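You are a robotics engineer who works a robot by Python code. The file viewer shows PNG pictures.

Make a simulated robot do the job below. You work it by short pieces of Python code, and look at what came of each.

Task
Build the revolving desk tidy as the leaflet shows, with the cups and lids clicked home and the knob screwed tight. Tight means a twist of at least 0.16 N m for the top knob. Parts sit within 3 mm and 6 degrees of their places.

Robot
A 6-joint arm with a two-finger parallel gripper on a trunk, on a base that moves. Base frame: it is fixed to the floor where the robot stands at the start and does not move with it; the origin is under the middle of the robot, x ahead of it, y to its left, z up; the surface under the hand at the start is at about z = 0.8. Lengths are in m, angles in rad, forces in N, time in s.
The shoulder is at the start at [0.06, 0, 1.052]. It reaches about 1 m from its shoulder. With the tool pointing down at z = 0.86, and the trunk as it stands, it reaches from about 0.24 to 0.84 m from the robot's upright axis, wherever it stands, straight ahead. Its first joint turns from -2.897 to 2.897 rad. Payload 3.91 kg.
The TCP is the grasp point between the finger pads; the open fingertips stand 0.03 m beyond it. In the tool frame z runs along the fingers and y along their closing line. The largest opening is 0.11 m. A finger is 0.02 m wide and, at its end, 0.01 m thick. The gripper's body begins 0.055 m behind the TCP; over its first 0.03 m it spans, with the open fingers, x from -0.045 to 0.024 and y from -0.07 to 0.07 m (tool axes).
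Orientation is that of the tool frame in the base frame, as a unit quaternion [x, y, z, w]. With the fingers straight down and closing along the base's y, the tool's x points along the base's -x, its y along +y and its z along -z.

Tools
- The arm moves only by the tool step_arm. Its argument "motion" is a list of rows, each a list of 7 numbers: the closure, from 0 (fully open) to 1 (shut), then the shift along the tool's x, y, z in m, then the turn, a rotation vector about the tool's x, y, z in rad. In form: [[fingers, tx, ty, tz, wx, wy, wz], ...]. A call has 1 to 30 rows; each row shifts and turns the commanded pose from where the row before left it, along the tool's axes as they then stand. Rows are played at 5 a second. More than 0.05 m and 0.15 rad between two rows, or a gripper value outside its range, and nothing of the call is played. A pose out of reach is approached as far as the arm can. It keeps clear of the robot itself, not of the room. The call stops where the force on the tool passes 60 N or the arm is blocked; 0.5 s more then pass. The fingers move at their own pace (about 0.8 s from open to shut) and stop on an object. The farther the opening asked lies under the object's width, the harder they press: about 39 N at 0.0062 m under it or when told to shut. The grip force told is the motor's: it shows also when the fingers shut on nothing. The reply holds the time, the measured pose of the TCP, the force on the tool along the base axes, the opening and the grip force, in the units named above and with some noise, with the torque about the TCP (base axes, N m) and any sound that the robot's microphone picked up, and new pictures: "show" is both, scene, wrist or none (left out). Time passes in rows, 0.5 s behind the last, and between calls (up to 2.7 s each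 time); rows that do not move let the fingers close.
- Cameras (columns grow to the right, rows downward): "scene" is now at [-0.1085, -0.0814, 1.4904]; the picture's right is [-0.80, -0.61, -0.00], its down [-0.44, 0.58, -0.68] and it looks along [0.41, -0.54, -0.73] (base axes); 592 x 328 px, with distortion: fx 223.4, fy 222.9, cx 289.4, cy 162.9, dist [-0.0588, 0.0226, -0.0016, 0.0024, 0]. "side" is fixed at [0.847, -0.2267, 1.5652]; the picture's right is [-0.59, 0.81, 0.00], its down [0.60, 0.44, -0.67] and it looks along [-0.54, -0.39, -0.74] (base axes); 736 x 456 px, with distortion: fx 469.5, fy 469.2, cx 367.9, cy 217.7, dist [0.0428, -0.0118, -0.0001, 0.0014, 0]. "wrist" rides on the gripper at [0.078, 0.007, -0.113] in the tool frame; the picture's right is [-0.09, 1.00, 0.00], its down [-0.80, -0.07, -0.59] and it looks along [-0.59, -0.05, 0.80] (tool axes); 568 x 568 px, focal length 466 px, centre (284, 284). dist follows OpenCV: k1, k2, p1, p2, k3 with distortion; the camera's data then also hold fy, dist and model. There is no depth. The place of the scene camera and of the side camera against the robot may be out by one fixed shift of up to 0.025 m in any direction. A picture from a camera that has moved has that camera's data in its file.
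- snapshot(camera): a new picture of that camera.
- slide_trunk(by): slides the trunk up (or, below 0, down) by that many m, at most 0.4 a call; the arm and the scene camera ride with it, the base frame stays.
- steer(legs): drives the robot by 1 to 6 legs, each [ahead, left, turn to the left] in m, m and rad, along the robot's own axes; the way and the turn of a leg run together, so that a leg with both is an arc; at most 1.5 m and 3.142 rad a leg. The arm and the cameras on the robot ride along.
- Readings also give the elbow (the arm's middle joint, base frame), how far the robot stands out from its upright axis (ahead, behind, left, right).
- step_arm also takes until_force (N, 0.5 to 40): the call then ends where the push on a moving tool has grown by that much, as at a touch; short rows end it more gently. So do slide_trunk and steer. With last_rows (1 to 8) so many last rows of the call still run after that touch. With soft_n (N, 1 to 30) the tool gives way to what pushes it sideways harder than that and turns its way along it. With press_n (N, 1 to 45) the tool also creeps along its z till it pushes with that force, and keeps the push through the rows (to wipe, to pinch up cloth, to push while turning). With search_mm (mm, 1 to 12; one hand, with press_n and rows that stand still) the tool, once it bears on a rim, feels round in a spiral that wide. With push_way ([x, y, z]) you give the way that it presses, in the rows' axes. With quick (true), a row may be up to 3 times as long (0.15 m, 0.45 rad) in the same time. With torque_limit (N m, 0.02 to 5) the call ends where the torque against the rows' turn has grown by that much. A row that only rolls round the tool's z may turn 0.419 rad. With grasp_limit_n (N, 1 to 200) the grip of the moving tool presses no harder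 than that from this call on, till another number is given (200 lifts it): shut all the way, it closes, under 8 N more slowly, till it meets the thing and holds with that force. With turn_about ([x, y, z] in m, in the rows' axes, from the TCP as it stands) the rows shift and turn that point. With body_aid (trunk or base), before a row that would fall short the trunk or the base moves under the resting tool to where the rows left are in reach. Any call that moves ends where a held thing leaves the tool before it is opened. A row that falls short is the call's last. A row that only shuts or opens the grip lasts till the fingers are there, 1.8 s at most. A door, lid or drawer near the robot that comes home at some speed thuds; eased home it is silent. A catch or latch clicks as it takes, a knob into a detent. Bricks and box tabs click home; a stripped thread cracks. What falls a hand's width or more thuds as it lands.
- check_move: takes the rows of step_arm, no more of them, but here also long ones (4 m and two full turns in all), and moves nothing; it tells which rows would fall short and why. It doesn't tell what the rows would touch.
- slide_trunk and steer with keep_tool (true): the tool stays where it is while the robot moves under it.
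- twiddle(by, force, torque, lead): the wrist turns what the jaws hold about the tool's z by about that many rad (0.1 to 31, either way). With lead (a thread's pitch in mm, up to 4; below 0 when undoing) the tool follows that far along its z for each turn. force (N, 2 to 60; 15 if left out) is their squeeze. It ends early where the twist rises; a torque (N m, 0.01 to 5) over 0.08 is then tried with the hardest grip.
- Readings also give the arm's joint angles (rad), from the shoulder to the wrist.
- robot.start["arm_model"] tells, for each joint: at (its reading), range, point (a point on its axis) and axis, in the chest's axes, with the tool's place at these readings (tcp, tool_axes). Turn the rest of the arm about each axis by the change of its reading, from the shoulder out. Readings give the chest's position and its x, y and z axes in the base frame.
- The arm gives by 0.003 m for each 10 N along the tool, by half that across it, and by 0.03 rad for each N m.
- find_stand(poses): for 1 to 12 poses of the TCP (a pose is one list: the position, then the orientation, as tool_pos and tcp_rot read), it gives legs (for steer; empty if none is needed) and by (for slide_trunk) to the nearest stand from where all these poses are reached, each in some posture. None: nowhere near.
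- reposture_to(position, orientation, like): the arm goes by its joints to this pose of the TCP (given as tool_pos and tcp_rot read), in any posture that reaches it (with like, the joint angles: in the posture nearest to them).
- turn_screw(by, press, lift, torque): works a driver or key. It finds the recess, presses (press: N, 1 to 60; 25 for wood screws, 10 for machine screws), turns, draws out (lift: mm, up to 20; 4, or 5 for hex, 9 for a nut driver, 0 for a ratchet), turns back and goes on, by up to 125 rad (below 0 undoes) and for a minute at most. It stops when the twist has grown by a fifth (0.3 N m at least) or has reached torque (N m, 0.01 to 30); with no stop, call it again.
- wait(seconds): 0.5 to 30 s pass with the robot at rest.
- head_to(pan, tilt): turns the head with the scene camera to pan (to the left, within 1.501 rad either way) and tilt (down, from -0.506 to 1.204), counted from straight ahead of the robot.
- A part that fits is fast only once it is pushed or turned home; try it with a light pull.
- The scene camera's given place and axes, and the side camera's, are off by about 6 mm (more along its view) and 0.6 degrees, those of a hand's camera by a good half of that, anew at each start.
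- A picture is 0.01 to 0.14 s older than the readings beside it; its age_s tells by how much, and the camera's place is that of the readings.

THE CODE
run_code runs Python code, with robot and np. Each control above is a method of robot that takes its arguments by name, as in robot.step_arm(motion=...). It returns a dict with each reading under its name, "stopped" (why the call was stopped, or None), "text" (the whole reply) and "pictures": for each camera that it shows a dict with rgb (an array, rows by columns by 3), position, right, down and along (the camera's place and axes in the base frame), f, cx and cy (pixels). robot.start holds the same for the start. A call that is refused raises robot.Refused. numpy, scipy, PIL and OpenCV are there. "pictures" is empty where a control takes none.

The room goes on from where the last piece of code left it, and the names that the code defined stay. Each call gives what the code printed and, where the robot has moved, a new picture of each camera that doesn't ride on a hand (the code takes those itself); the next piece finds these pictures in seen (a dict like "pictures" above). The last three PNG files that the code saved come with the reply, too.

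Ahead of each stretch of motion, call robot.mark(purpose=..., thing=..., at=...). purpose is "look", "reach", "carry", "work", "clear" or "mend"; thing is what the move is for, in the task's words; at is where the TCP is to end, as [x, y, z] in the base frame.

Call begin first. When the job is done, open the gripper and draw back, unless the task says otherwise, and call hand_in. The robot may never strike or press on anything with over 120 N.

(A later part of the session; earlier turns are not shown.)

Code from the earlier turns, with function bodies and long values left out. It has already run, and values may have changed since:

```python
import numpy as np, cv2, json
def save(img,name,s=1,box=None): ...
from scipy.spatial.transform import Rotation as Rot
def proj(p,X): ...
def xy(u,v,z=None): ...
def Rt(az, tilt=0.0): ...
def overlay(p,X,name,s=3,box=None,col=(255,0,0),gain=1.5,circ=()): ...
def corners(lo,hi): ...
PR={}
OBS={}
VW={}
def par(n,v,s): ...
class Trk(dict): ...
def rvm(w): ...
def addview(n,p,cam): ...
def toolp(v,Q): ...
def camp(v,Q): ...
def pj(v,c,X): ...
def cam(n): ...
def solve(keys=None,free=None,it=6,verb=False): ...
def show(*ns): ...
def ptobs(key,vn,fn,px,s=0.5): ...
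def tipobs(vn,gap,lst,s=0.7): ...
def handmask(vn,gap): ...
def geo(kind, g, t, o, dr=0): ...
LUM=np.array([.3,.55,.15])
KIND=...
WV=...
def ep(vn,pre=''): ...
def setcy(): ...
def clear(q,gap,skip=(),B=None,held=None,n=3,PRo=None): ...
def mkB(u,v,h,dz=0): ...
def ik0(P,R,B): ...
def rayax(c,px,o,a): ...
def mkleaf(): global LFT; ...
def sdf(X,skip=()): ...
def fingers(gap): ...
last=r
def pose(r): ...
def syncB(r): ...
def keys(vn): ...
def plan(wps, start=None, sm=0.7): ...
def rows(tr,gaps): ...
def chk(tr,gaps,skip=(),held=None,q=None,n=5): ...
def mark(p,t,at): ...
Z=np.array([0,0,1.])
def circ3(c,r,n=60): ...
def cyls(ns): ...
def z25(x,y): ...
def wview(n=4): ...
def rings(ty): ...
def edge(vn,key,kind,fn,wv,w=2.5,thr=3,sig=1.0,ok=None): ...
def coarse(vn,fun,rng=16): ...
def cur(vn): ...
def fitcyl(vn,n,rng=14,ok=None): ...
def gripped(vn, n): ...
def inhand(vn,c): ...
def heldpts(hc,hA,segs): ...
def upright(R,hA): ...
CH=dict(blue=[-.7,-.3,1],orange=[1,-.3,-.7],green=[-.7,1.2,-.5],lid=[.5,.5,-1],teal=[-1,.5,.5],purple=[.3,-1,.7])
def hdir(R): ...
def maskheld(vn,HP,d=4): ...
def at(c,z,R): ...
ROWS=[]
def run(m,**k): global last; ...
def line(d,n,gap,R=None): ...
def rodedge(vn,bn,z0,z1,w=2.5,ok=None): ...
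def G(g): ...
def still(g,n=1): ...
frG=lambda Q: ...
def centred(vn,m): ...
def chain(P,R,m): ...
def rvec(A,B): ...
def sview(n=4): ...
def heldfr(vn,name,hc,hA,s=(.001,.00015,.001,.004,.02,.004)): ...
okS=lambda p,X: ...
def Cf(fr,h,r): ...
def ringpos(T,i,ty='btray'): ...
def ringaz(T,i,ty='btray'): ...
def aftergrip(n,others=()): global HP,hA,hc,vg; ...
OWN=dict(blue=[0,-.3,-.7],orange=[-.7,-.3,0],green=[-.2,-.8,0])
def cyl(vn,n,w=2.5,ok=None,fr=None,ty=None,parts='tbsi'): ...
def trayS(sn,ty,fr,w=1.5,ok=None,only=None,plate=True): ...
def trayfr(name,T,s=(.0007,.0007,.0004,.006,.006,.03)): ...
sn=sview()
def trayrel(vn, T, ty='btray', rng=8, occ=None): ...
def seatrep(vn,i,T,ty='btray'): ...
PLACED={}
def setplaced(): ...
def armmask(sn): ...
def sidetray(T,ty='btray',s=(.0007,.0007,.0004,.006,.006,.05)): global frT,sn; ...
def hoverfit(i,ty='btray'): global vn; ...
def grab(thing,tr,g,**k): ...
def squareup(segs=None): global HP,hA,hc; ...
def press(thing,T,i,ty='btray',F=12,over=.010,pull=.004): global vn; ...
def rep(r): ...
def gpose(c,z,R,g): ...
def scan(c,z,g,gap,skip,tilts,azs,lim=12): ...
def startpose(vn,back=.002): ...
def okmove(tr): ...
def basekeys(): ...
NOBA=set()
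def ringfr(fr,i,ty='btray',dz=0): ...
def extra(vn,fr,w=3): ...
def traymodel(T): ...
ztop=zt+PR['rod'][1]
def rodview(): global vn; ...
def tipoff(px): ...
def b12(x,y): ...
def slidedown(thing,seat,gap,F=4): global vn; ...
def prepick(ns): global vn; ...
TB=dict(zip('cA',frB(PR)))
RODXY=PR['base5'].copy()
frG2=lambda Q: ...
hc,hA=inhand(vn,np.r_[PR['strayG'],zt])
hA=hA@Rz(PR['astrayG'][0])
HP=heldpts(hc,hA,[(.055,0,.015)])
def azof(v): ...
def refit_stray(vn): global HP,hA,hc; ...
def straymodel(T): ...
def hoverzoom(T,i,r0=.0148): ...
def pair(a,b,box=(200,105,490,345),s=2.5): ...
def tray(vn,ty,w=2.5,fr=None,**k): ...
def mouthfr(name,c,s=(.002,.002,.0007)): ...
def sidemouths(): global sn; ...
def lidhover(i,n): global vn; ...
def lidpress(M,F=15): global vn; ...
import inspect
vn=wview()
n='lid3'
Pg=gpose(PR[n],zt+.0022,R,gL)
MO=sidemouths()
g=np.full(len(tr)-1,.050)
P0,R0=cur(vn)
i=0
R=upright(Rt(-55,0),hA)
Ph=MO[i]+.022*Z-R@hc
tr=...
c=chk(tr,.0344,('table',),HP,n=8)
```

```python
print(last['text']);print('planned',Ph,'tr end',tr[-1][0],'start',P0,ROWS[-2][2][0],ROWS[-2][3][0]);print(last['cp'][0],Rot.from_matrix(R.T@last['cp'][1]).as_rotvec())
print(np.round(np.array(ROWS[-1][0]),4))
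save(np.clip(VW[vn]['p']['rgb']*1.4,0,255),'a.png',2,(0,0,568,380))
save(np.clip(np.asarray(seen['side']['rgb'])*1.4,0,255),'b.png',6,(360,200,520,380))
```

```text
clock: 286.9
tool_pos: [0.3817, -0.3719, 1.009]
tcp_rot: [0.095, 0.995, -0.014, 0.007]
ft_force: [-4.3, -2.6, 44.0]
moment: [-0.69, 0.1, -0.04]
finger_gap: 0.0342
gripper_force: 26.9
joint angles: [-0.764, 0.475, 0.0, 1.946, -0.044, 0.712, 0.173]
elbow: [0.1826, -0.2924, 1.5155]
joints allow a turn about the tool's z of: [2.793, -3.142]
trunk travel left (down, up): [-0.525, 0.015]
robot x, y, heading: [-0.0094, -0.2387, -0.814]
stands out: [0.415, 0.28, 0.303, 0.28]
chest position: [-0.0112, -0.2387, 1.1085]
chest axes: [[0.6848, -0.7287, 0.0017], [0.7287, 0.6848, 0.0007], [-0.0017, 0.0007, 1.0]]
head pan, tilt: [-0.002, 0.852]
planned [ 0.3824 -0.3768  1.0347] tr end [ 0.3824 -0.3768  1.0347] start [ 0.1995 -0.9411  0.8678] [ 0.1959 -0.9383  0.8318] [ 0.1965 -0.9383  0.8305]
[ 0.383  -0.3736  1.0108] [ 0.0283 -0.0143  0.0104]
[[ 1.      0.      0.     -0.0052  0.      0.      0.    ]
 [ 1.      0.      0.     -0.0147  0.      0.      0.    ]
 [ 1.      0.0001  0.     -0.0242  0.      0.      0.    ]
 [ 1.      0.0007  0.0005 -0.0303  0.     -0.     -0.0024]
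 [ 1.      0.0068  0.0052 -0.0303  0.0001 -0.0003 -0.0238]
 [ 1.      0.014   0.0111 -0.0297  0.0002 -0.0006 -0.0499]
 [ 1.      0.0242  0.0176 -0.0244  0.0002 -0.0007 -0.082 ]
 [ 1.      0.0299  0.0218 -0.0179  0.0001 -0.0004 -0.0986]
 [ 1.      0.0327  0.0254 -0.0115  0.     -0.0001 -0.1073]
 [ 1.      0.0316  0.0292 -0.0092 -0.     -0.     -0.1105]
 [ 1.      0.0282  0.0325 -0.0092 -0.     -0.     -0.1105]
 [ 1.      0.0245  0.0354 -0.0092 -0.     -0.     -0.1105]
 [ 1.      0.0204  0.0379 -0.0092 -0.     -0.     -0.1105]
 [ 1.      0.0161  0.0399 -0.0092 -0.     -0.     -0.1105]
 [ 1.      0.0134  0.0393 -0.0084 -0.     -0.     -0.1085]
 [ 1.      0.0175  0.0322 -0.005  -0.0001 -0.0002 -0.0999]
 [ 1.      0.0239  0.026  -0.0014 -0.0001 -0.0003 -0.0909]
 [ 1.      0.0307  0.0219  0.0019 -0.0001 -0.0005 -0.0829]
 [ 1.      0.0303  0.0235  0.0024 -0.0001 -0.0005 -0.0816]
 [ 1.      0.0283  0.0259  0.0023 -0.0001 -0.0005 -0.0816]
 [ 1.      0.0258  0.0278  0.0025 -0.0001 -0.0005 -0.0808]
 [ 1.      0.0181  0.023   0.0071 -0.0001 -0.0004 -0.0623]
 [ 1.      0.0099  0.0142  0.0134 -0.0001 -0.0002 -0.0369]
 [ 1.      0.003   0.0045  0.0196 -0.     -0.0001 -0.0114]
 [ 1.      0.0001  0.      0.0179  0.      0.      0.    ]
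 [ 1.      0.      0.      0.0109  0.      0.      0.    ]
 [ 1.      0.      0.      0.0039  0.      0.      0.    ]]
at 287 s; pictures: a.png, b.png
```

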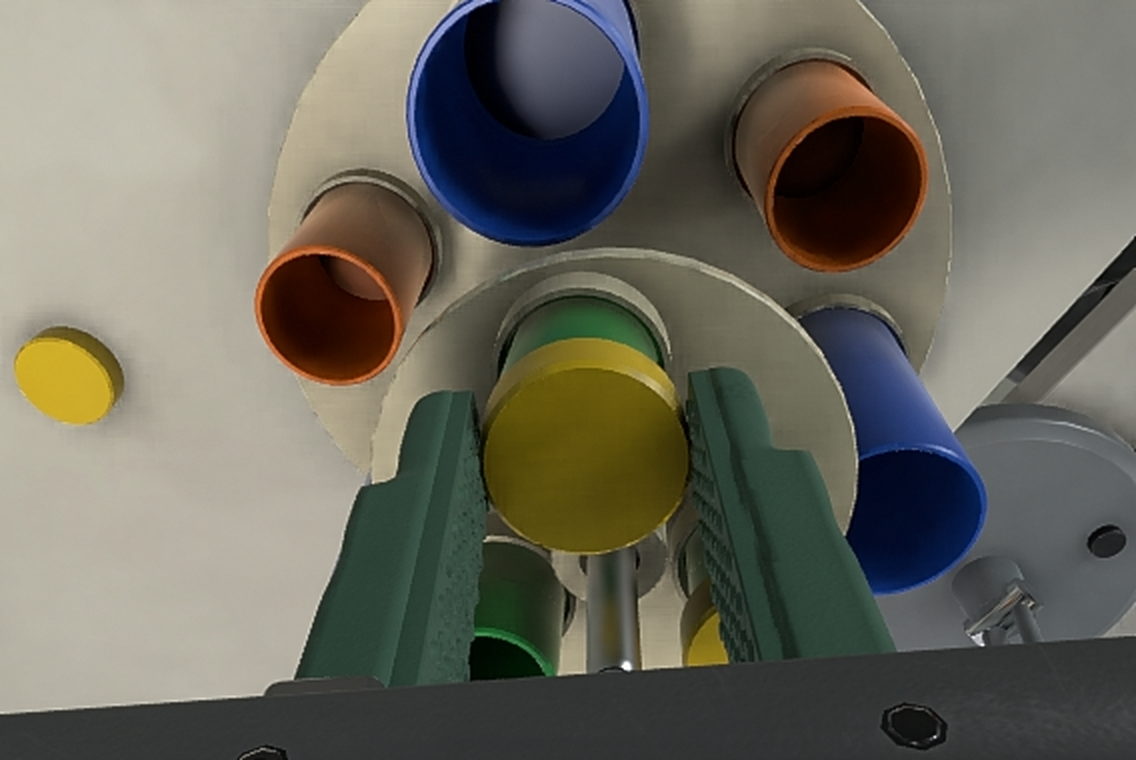

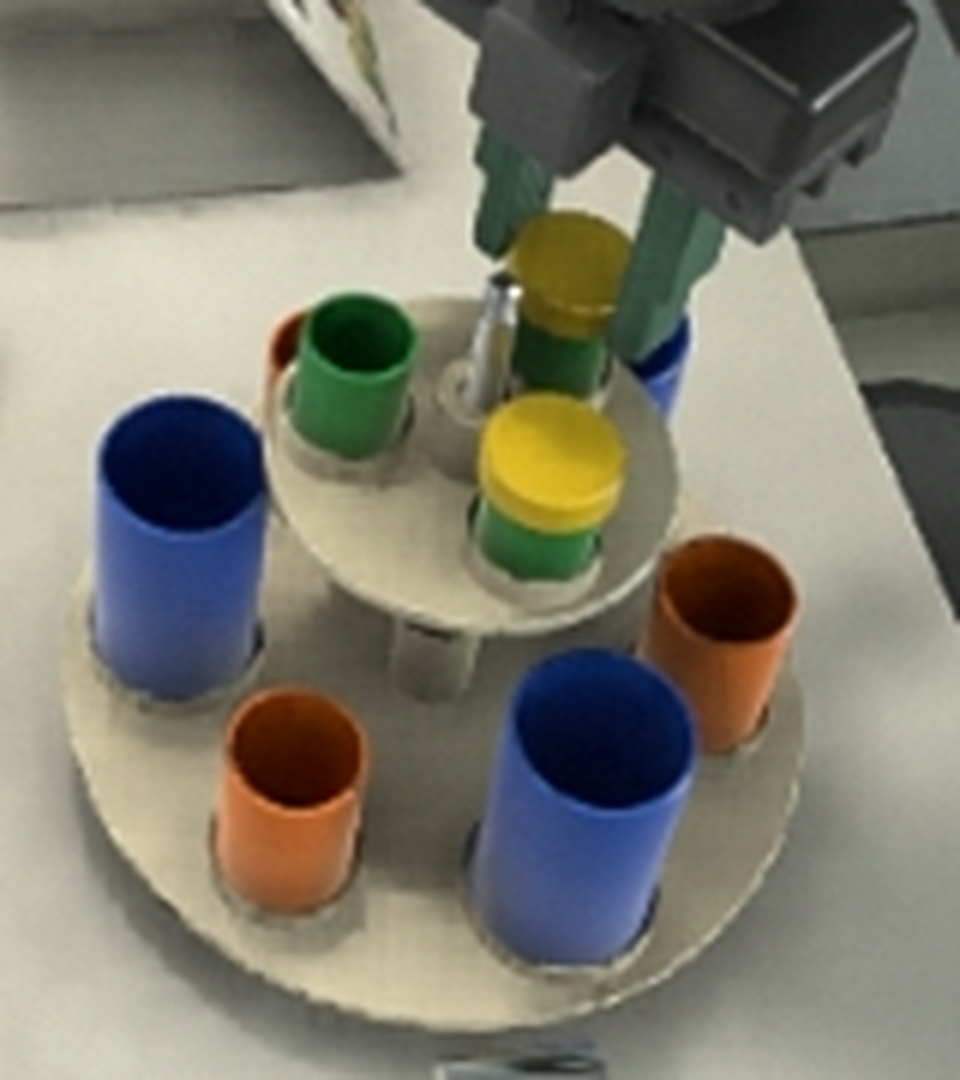

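```python
Pc=Ph+(ROWS[-2][2][0]-P0);print('commanded',Pc)
mark('mend','yellow lid',Ph)
tr=plan([(Pc+.018*Z,R,.07),(Ph,R,.07)],(Pc,R),sm=.3)
r=run(rows(tr,0));M=lidhover(i,n)
# guard: any plan must start within a few mm of where the hand is
def here():
    P,Rr=last['cp'];return P.copy(),Rr.copy()
def go(tr,g,**k):
    e=np.linalg.norm(tr[0][0]-pose(last)[0]);assert e<.008,('start off',e);return run(rows(tr,g),**k)
```

```text
commanded [ 0.3788 -0.374   0.9986]
t 288.7 P [ 0.3859 -0.3772  1.0295] F [0.1, -0.5, -0.2] M [0.0, 0.0, -0.01] gap 0.0342 27.2 stop  []
W77 [4.5 4. ]
rms 0.34677941399663204 56
mouth vs side [1.6395 0.9347 0.099 ] lid-mouth [ 1.8392 -1.3893 18.2851] [-0.0025  0.0049  1.    ]
at 289 s; pictures: scene, side, a.png, c.png
```

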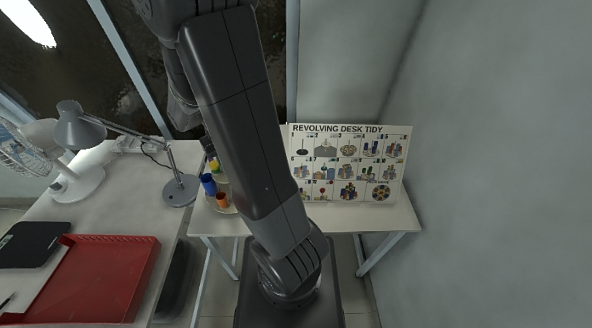

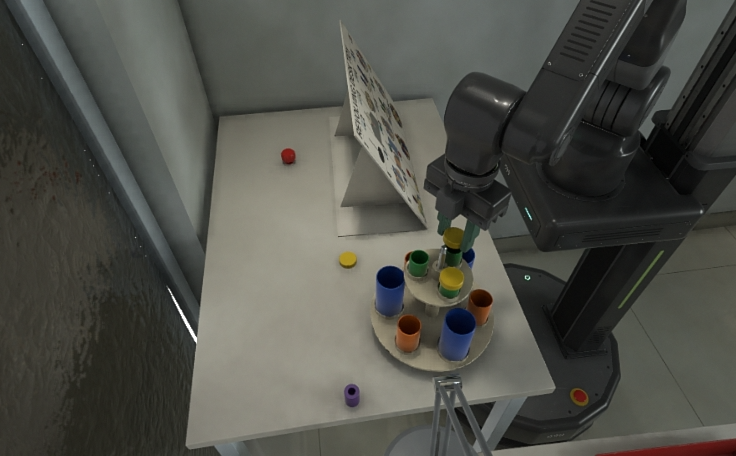

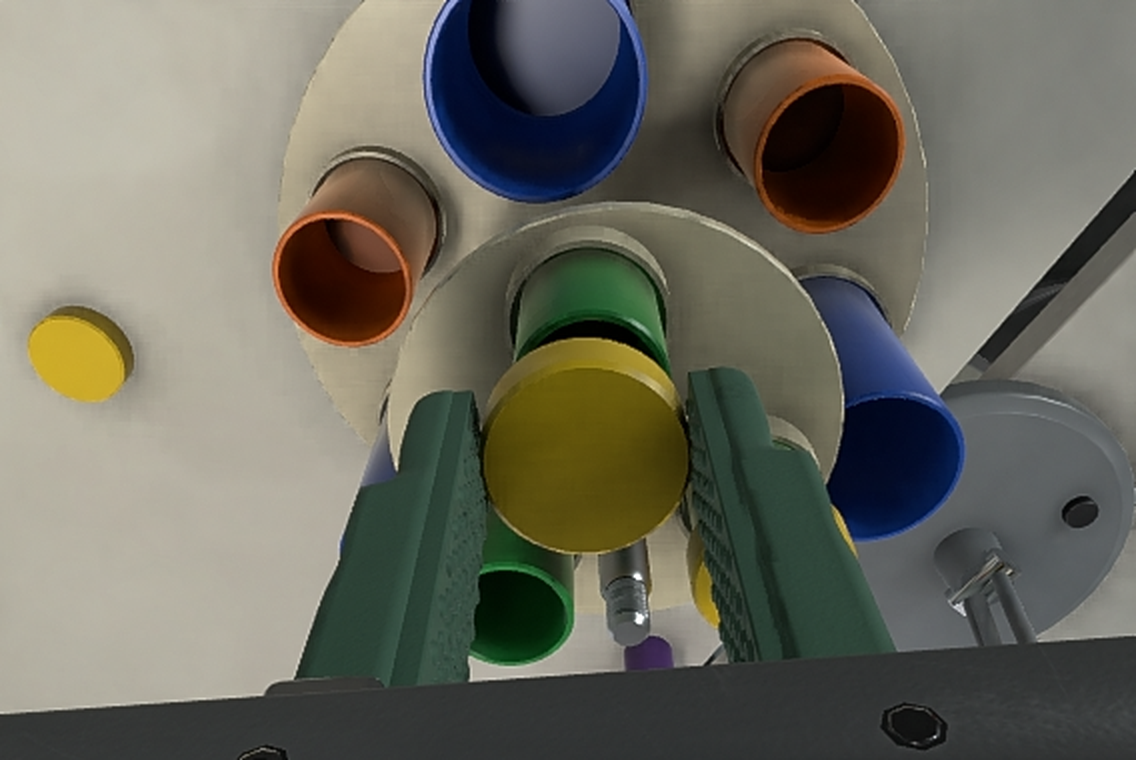

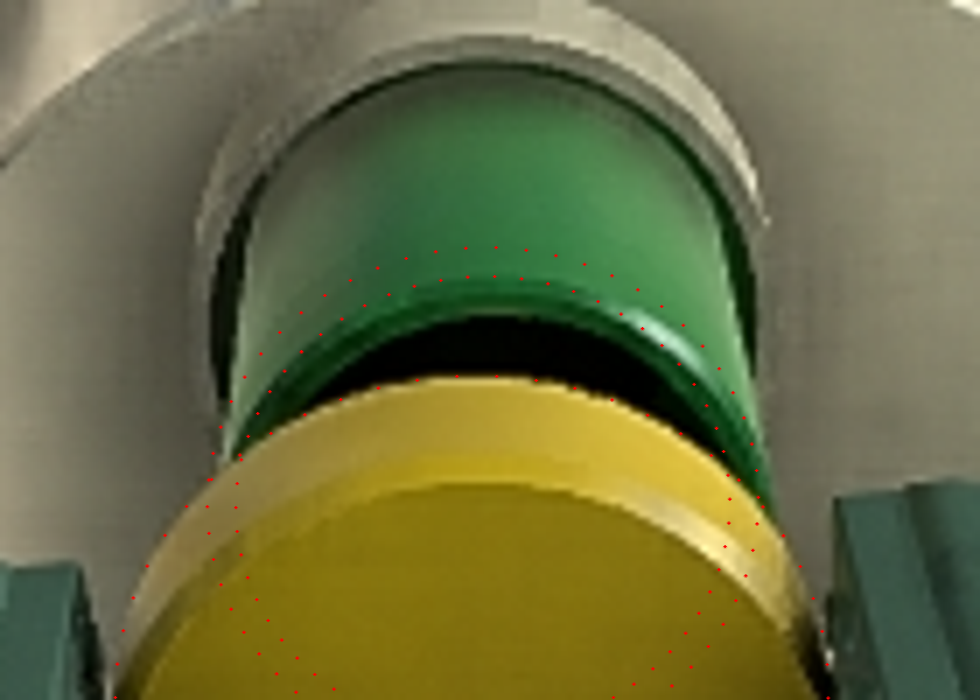

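```python
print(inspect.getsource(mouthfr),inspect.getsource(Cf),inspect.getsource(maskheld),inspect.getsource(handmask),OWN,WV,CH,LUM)
save(np.concatenate([np.clip(VW[v]['p']['rgb'][160:290,232:356]*k,0,255) for v,k in(('W75',2.6),('W77',1.6))],1),'a.png',6)
```

```text
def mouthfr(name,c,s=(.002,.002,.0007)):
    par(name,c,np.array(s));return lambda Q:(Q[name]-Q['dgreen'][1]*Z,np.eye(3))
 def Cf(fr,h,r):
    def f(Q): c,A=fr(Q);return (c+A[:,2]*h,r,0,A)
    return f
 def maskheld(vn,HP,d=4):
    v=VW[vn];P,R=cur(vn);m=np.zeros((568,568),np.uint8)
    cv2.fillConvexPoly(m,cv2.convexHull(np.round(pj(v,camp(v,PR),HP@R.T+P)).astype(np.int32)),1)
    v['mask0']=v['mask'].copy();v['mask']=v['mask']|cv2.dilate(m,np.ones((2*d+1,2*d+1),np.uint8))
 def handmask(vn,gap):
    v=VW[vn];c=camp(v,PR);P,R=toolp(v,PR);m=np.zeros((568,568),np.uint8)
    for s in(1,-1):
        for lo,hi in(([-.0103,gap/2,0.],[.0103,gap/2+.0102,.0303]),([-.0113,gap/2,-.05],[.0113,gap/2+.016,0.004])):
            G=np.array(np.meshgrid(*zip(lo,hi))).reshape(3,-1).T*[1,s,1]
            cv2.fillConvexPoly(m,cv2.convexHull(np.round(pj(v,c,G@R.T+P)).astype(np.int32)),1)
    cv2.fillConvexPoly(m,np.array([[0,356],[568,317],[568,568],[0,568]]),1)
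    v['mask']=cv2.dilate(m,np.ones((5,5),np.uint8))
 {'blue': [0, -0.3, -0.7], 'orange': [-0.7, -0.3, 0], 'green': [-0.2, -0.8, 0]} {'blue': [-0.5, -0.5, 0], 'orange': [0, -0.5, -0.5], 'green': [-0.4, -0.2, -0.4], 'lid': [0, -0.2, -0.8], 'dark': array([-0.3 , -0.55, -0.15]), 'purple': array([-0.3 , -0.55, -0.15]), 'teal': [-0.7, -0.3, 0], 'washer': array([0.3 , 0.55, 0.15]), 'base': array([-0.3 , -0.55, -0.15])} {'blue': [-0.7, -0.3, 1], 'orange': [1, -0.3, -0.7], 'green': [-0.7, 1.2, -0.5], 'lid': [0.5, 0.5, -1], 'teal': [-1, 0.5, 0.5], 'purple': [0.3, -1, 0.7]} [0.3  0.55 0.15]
at 289 s; pictures: a.png
```

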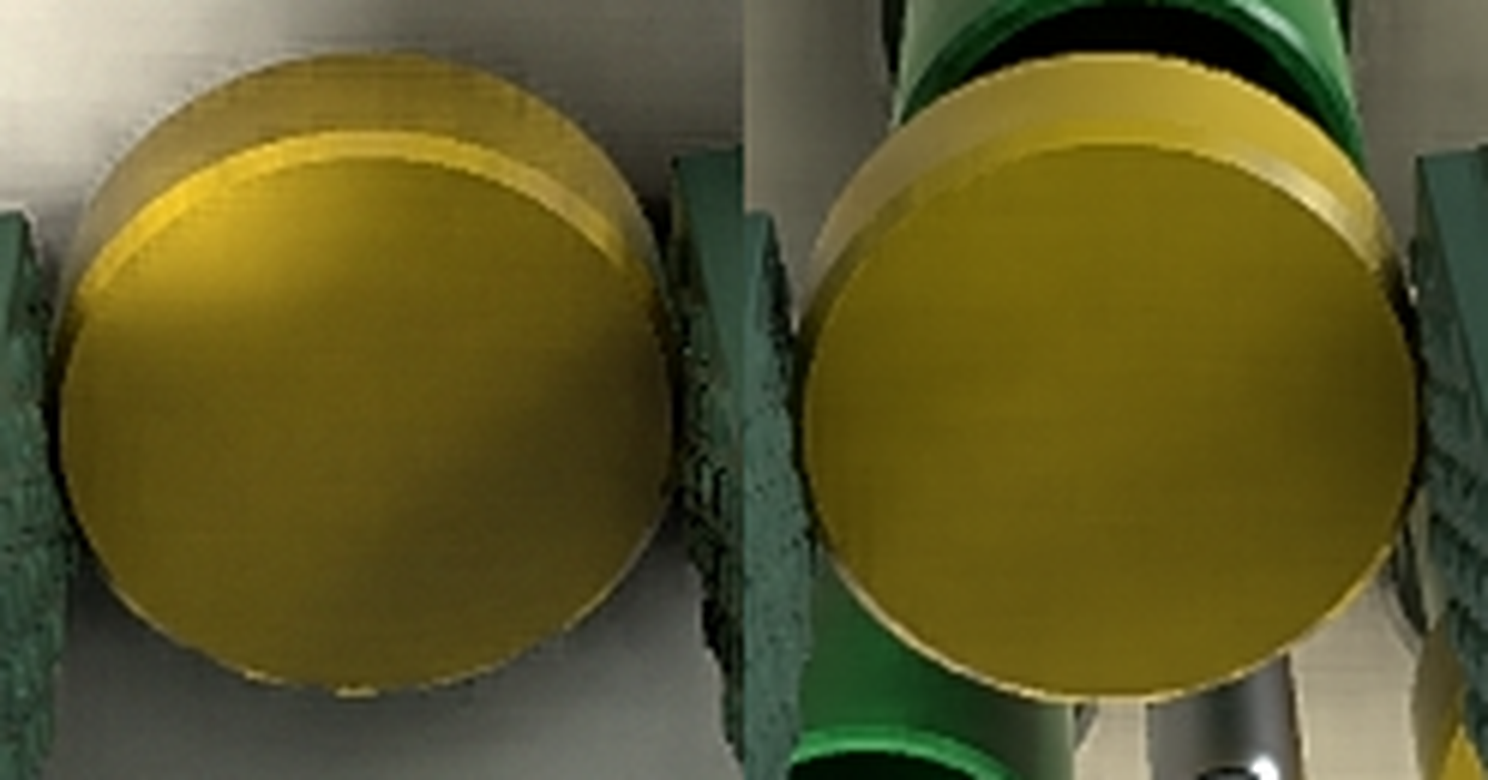

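```python
from scipy.optimize import least_squares
def lidfeat(v,c,A,rt,ht,hcr,rb=.0177):
    P,Rr=cur(v);cm=cam(v);o=[]
    def C(r,h): return proj(cm,(circ3([0,0,h],r,720)@A.T+c)@Rr.T+P)
    a,b,t=C(rb,0),C(rb,hcr),C(rt,ht)
    return np.array([a[:,1].min(),b[:,1].min(),t[:,1].min(),t[:,1].max(),np.ptp(t[:,0])])
cv=lambda y,w:np.r_[160+(np.array(y)+.5)/6-.5,w/6]
o75=cv([52,130,157,689],611);o77=cv([53,117,143,696],614)
s=least_squares(lambda x:lidfeat('W75',hc,hA,*x/1000)-o75,[16.5,11,9.7],diff_step=1e-3);dims=s.x/1000;bias=s.fun;print(s.x,s.fun)
def mod(x): return hc+np.array([x[0],0,x[1]])/1000,rvm(np.array([0,np.radians(x[2]),0]))@hA
s=least_squares(lambda x:np.r_[lidfeat('W77',*mod(x),*dims)-bias-o77,x[1]*.3],[.1,.1,1],diff_step=1e-2);print(s.x,s.fun);hc2,hA2=mod(s.x);print(hc2,hA2[:,2])
def mouthfit(vn,c0):
    fr=mouthfr('M'+vn,c0,(.003,.003,.0007));D=PR['dgreen']
    def f():
        edge(vn,'greenM.in','near',Cf(fr,D[1],D[2]),OWN['green'],2);edge(vn,'greenM.side','side',lambda Q:(Q['M'+vn]-.02*Z,D[0],.02),None,2,sig=2)
    f();solve(keys(vn),['M'+vn]);f();solve(keys(vn),['M'+vn],verb=True);M=PR['M'+vn].copy();P,R=cur(vn)
    overlay(cam(vn),np.r_[circ3(M,D[2]),circ3(M,D[0]),circ3([0,0,0],.0177)@(R@hA).T+P+R@hc],'c.png',7,(225,115,365,215),gain=1.8);return M
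P,Rr=cur(vn);M=mouthfit(vn,M-.0023*Rr[:,0]);print((M-MO[0])*1000,(P+Rr@hc2-M)*1000,np.linalg.norm(M[:2]-RODXY))
```

```text
[16.7074 11.2775 10.1926] [-0.0609  0.     -0.0102  0.0116 -0.0095]
[-0.3066 -0.3659 -3.85  ] [-0.1522  0.0125  0.0215  0.1162 -0.1667 -0.1098]
[-0.0019  0.      0.0326] [ 0.0639 -0.     -0.998 ]
rms 0.18783906533786932 46
[3.8994 1.0354 0.09  ] [-0.1216 -1.5454 18.662 ] 0.0315247756281936
at 289 s; pictures: c.png
```

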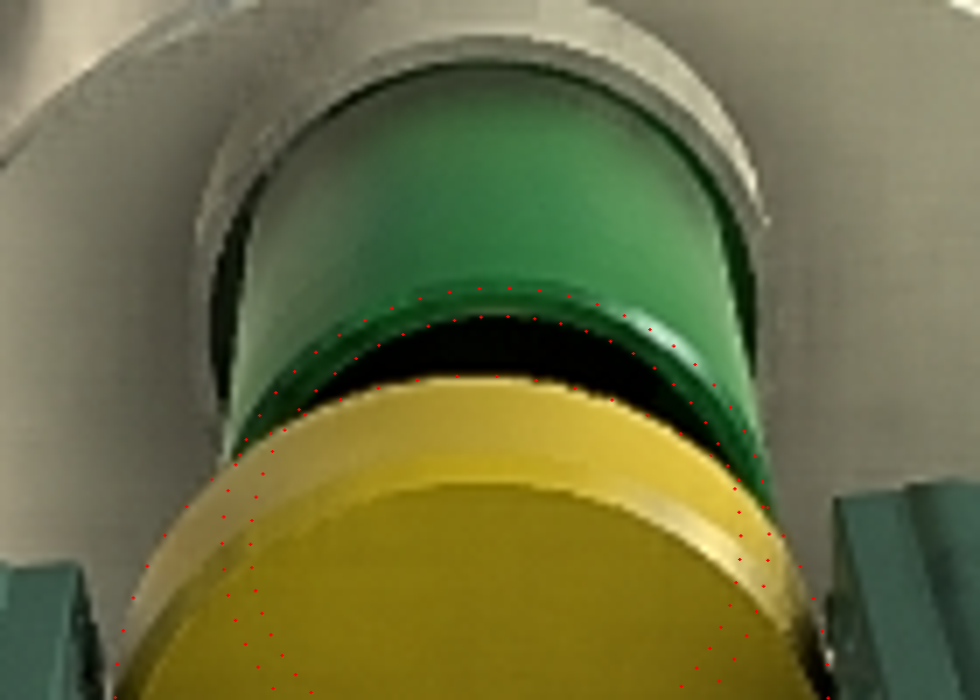

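```python
sb=sn;MOb=dict(MO);MO2=sidemouths();print((MO2[1]-MOb[1])*1000)
save(np.clip(np.concatenate([VW[v]['p']['rgb'][220:380,365:500] for v in(sb,sn)],1)*1.4,0,255),'a.png',6)
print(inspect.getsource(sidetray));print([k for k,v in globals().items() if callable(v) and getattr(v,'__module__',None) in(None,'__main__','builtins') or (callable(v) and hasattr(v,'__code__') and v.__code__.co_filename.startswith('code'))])
overlay(cam(vn),circ3(np.r_[RODXY,ztop],.0032,12),'b.png',12,(280,265,350,335),gain=1.8);print(PR['base'],RODXY)
```

```text
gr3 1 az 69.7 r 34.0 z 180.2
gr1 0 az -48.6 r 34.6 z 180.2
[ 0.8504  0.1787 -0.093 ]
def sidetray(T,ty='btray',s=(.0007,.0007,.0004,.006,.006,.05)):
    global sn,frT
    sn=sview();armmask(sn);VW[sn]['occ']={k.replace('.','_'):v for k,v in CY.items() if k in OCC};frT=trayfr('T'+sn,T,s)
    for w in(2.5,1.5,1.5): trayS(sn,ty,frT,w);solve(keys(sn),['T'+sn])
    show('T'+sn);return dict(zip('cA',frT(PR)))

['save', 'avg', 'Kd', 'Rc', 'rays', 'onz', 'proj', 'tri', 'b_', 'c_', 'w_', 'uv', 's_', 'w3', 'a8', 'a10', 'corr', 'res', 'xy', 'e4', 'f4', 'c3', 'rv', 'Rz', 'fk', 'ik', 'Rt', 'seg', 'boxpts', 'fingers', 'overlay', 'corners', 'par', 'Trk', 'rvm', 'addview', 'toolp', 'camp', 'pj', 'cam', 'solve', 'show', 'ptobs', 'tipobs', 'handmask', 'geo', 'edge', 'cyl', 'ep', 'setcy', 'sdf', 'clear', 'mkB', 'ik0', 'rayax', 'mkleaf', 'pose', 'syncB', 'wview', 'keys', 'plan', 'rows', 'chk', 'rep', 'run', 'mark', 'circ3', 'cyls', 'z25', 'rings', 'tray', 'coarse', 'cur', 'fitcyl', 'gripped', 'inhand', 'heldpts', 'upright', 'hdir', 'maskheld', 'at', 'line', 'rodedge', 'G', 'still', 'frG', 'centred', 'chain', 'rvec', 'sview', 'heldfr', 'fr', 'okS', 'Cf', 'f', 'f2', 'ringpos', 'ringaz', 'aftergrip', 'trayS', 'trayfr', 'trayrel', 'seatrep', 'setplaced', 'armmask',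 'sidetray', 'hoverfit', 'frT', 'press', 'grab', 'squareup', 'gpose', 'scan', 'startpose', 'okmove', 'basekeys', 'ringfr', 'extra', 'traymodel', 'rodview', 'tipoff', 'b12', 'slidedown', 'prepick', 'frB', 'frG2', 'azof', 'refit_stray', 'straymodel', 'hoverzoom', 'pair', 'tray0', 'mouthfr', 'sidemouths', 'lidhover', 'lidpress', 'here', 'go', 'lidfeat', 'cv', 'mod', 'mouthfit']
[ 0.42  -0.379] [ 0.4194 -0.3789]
at 289 s; pictures: a.png, b.png
```

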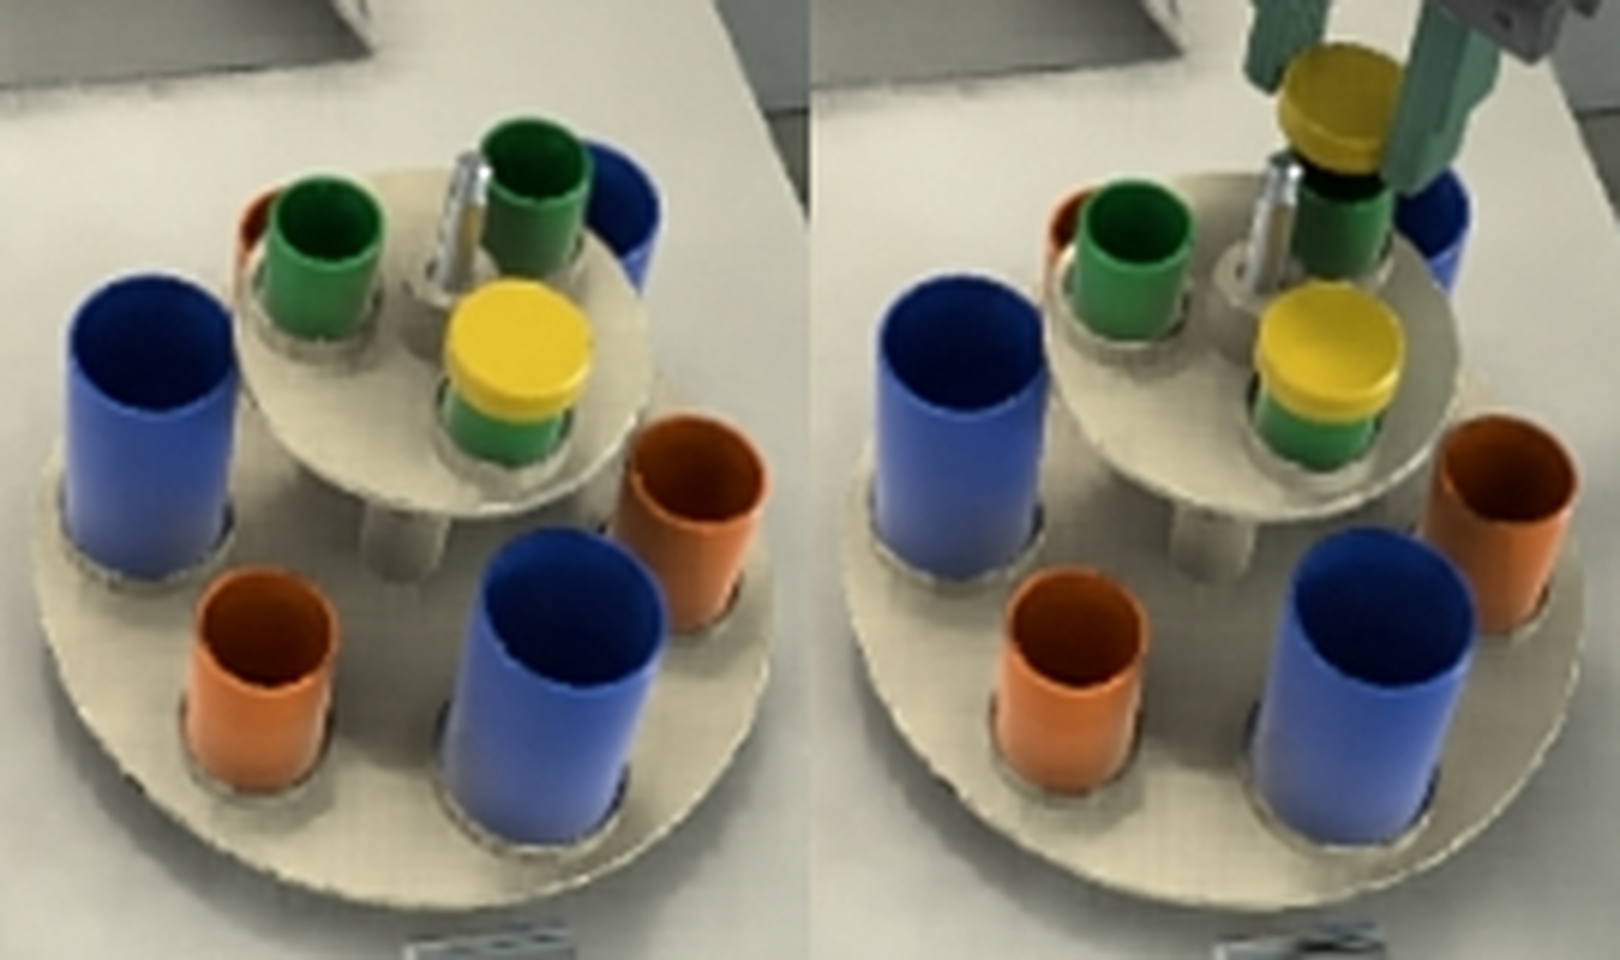

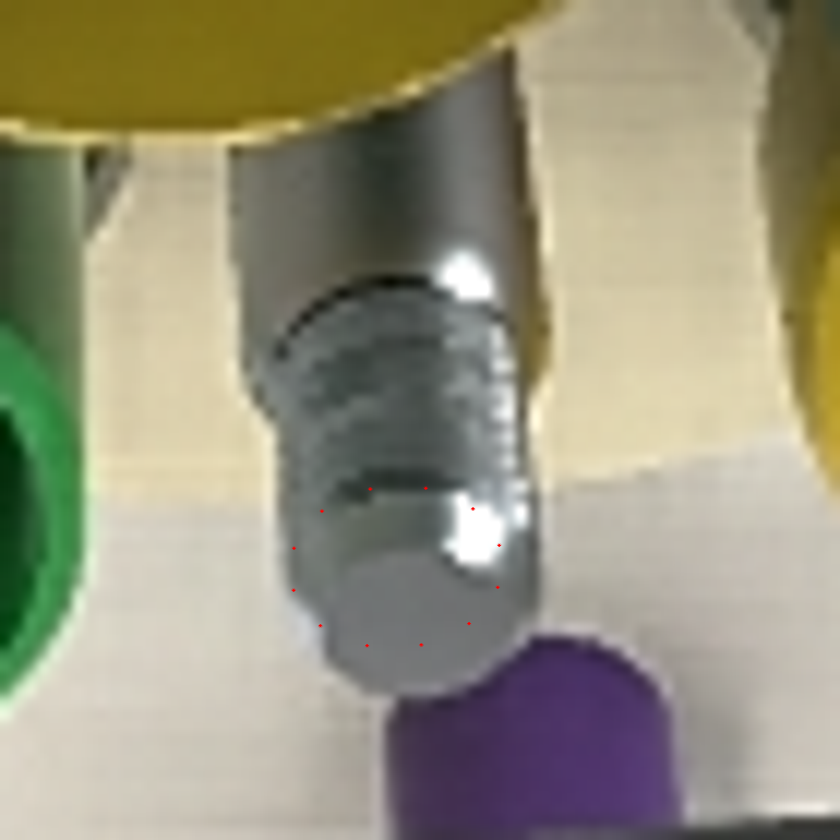

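```python
vn=wview();NOBA.add(vn);maskheld(vn,HP,2);VW[vn]['occ']={};print(cur(vn)[0],cur('W77')[0])
def cupfit(vn,names,extra=()):
    par('v'+vn,np.zeros(6),np.array([.003]*3+[.003]*3));frb=trayfr('TB'+vn,TB,(.001,.001,.0005,.01,.01,.1))
    for it,w in enumerate((3,2,1.5)):
        for m in names:
            def f(): cyl(vn,m+'P',w,fr=ringfr(frb,PLACED[m][1]),ty=KIND[m],parts='t')
            if it==0: print(m,coarse(vn,f,10))
            else: f()
        for m in extra: fitcyl(vn,m,8) if it==0 else cyl(vn,m,w)
        solve([k for k in keys(vn) if not k[1].startswith('greenM')],['v'+vn,'TB'+vn],verb=it==2)
    show('v'+vn,'TB'+vn);overlay(VW[vn]['p'],ep(vn),'a.png',2,(0,0,568,380),gain=1.4)
cupfit(vn,['or1','or2','or3','blue1','blue2'][1:],['lid1'])
print(cur(vn)[0])
overlay(cam(vn),circ3(np.r_[RODXY,ztop],.0032,12),'b.png',12,(280,265,350,335),gain=1.8)
```

```text
[ 0.3858 -0.3771  1.0311] [ 0.3858 -0.3771  1.0311]
or2 [0.5 1.5]
or3 [-1.5  6.5]
blue1 [-0.5 -0.5]
blue2 [1.  0.5]
rms 0.30212808446668515 226
vW78 [-0.83 -0.19 -0.16 -0.74  0.77  0.23] +- [0.8  0.9  0.6  2.47 2.81 2.59]
TBW78 [ 0.19 -0.34  0.15 -6.43 -6.55  1.54] +- [0.59 0.67 0.47 4.97 3.99 3.21]
[ 0.385  -0.3773  1.0309]
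at 289 s; pictures: a.png, b.png
```

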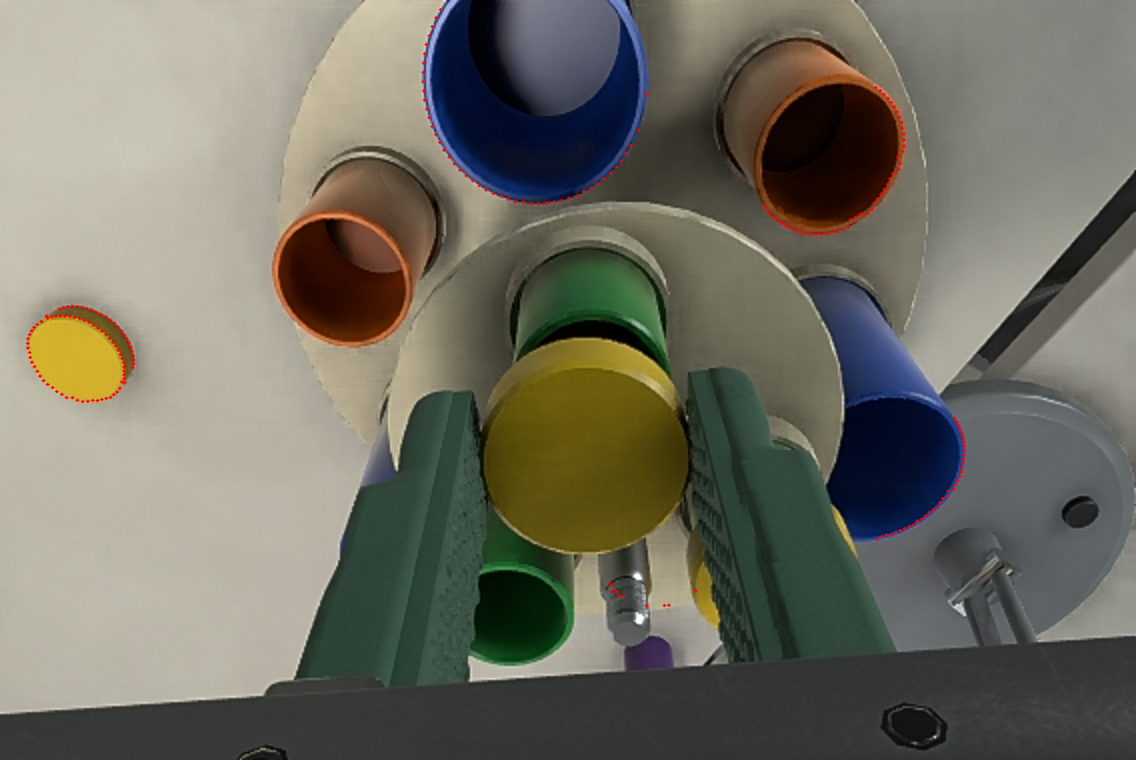

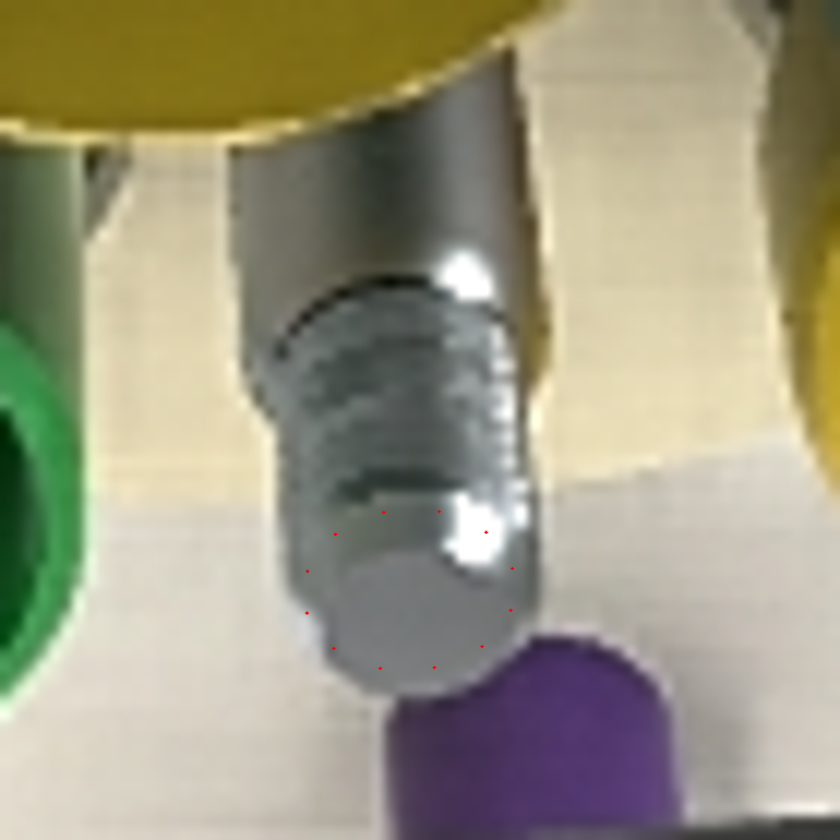

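```python
for k in keys(vn): OBS.pop(k)
hc,hA=hc2.copy(),hA2.copy();HP=heldpts(hc,hA,[(.0177,0,.0113)])
M=mouthfit(vn,M+[-.0008,-.0002,0]);P0,R0=cur(vn);print((P0+R0@hc-M)*1000)
R=upright(R0,hA);P1=M+.006*Z-R@hc
rv_=Rot.from_matrix(R0.T@R).as_rotvec();tr=[(P0+(P1-P0)*f,R0@rvm(rv_*f)) for f in np.linspace(0,1,5)]
c=chk(tr+[(P1-.012*Z,R)],.0344,('gr1',),HP);assert c>8
mark('work','yellow lid',P1-.011*Z)
r=run(rows(tr,0)+line(-.024*Z,10,0,R),until_force=15);print(r['text'].split('\n')[-2:])
vn=wview();NOBA.add(vn);P,Rr=cur(vn);print(vn,'lid-mouth',(P+Rr@hc-M)*1000,Rr@hA[:,2])
save(np.clip(VW[vn]['p']['rgb']*1.4,0,255),'a.png',3,(100,80,480,350))
```

```text
rms 0.19651363781191983 47
[-0.0642 -1.5488 18.5342]
rows 5 ikerr 0.0000 maxdq 0.04 minq6 0.81 q [-0.74  0.51  1.88  0.01  0.82  0.1 ] [(9, 'held-stray.h', 4), (10, 'held-rod', 0), (19, 'fing-stray.h', 4), (20, 'fing-lid2', 4), (20, 'fing-rod', 4)]
t 291.8 P [ 0.39   -0.3776  1.0039] F [-0.3, -0.2, 4.0] M [0.01, -0.01, 0.0] gap 0.0342 26.8 stop stopped in row 13: the force on the tool changed by as much as was asked ['heard: snap']
['heard: snap', "stopped in row 13: the force on the tool changed by as much as was asked; the commanded pose now lies on the row's line, as far along as the tool got"]
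W79 lid-mouth [ 2.9961 -1.3842 -6.4695] [-0.0031  0.0055  1.    ]
at 292 s; pictures: scene, side, c.png, a.png
```

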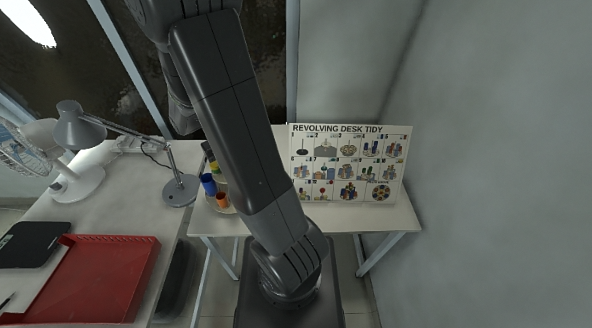

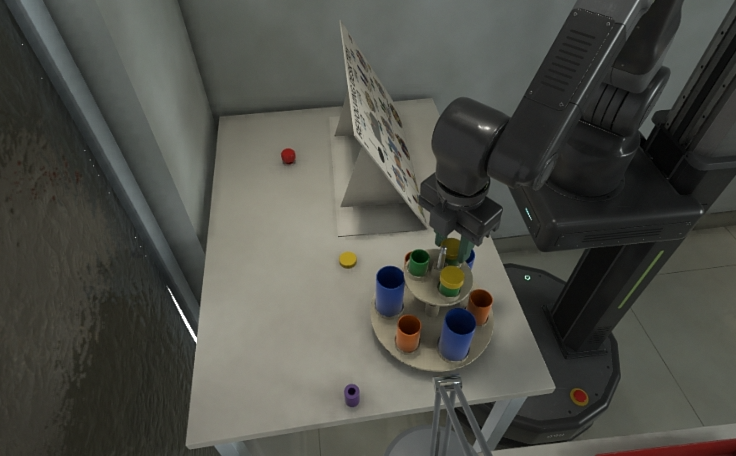

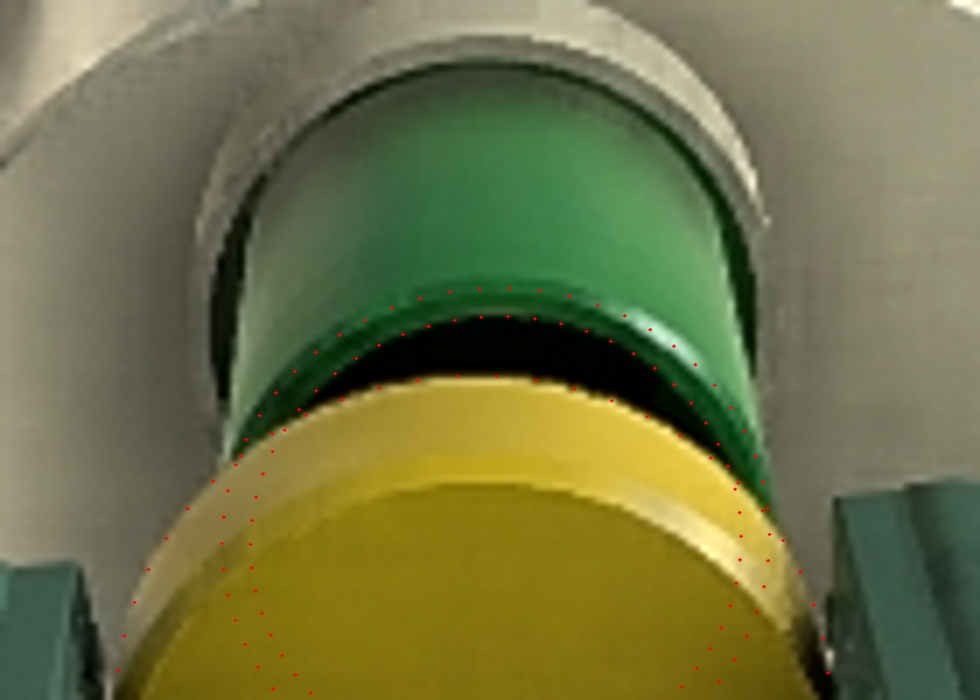

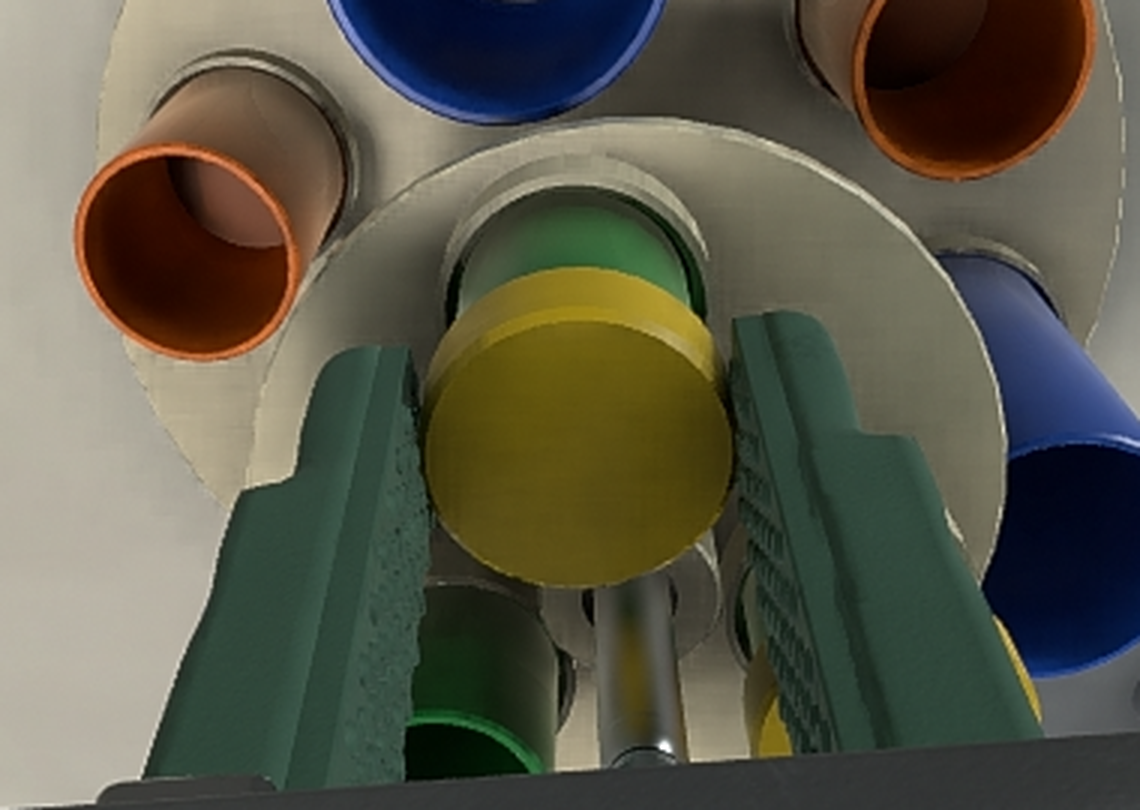

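```python
def lidpull():
    global vn
    vb=vn;P0,R0=here();d=M-(P0+R0@hc);mv=np.array([d[0]*.7,d[1]*.7,.0085])
    mark('work','yellow lid',P0+mv);r=run(line(mv,3,0,R0),until_force=9)
    vn=wview();NOBA.add(vn);P,R=cur(vn);print(vn,(P+R@hc-M)*1000);pair(vb,vn,(140,100,430,340))
lidpull()
```

```text
t 292.9 P [ 0.3879 -0.3743  1.0122] F [-0.3, -0.8, 0.1] M [0.01, 0.01, -0.02] gap 0.0342 26.3 stop  []
W80 [0.2448 0.8011 1.1637]
at 293 s; pictures: scene, side, a.png
```

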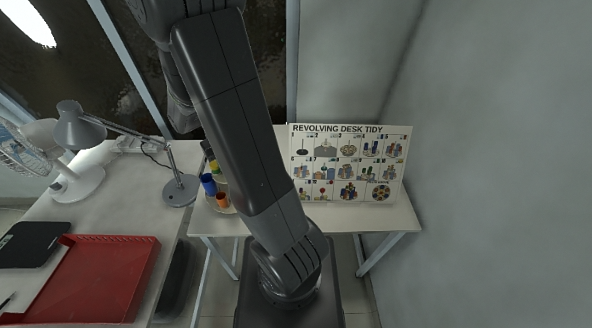

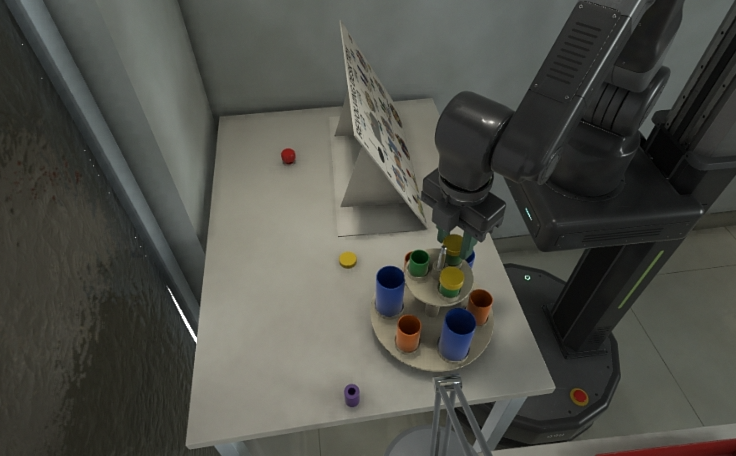

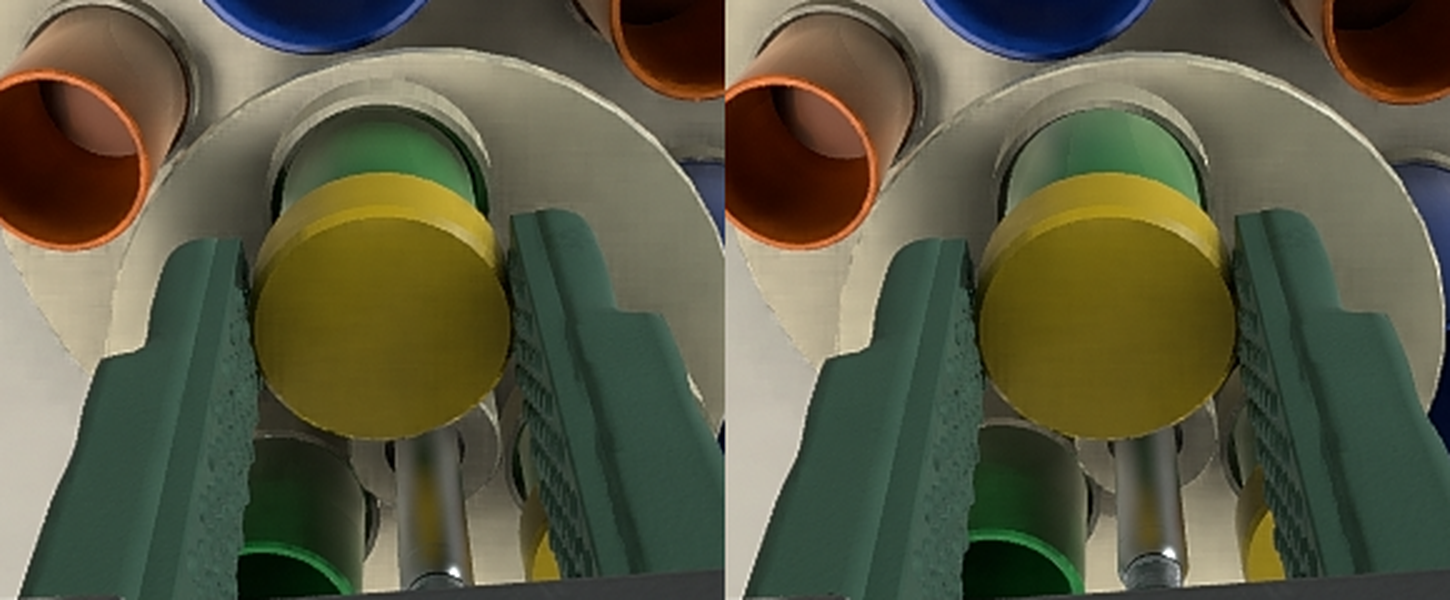

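```python
save(np.concatenate([np.clip(VW[v]['p']['rgb'][125:290,232:356]*k,0,255) for v,k in(('W72',1.6),(vn,1.6))],1),'a.png',6)
```

```text
at 293 s; pictures: a.png
```

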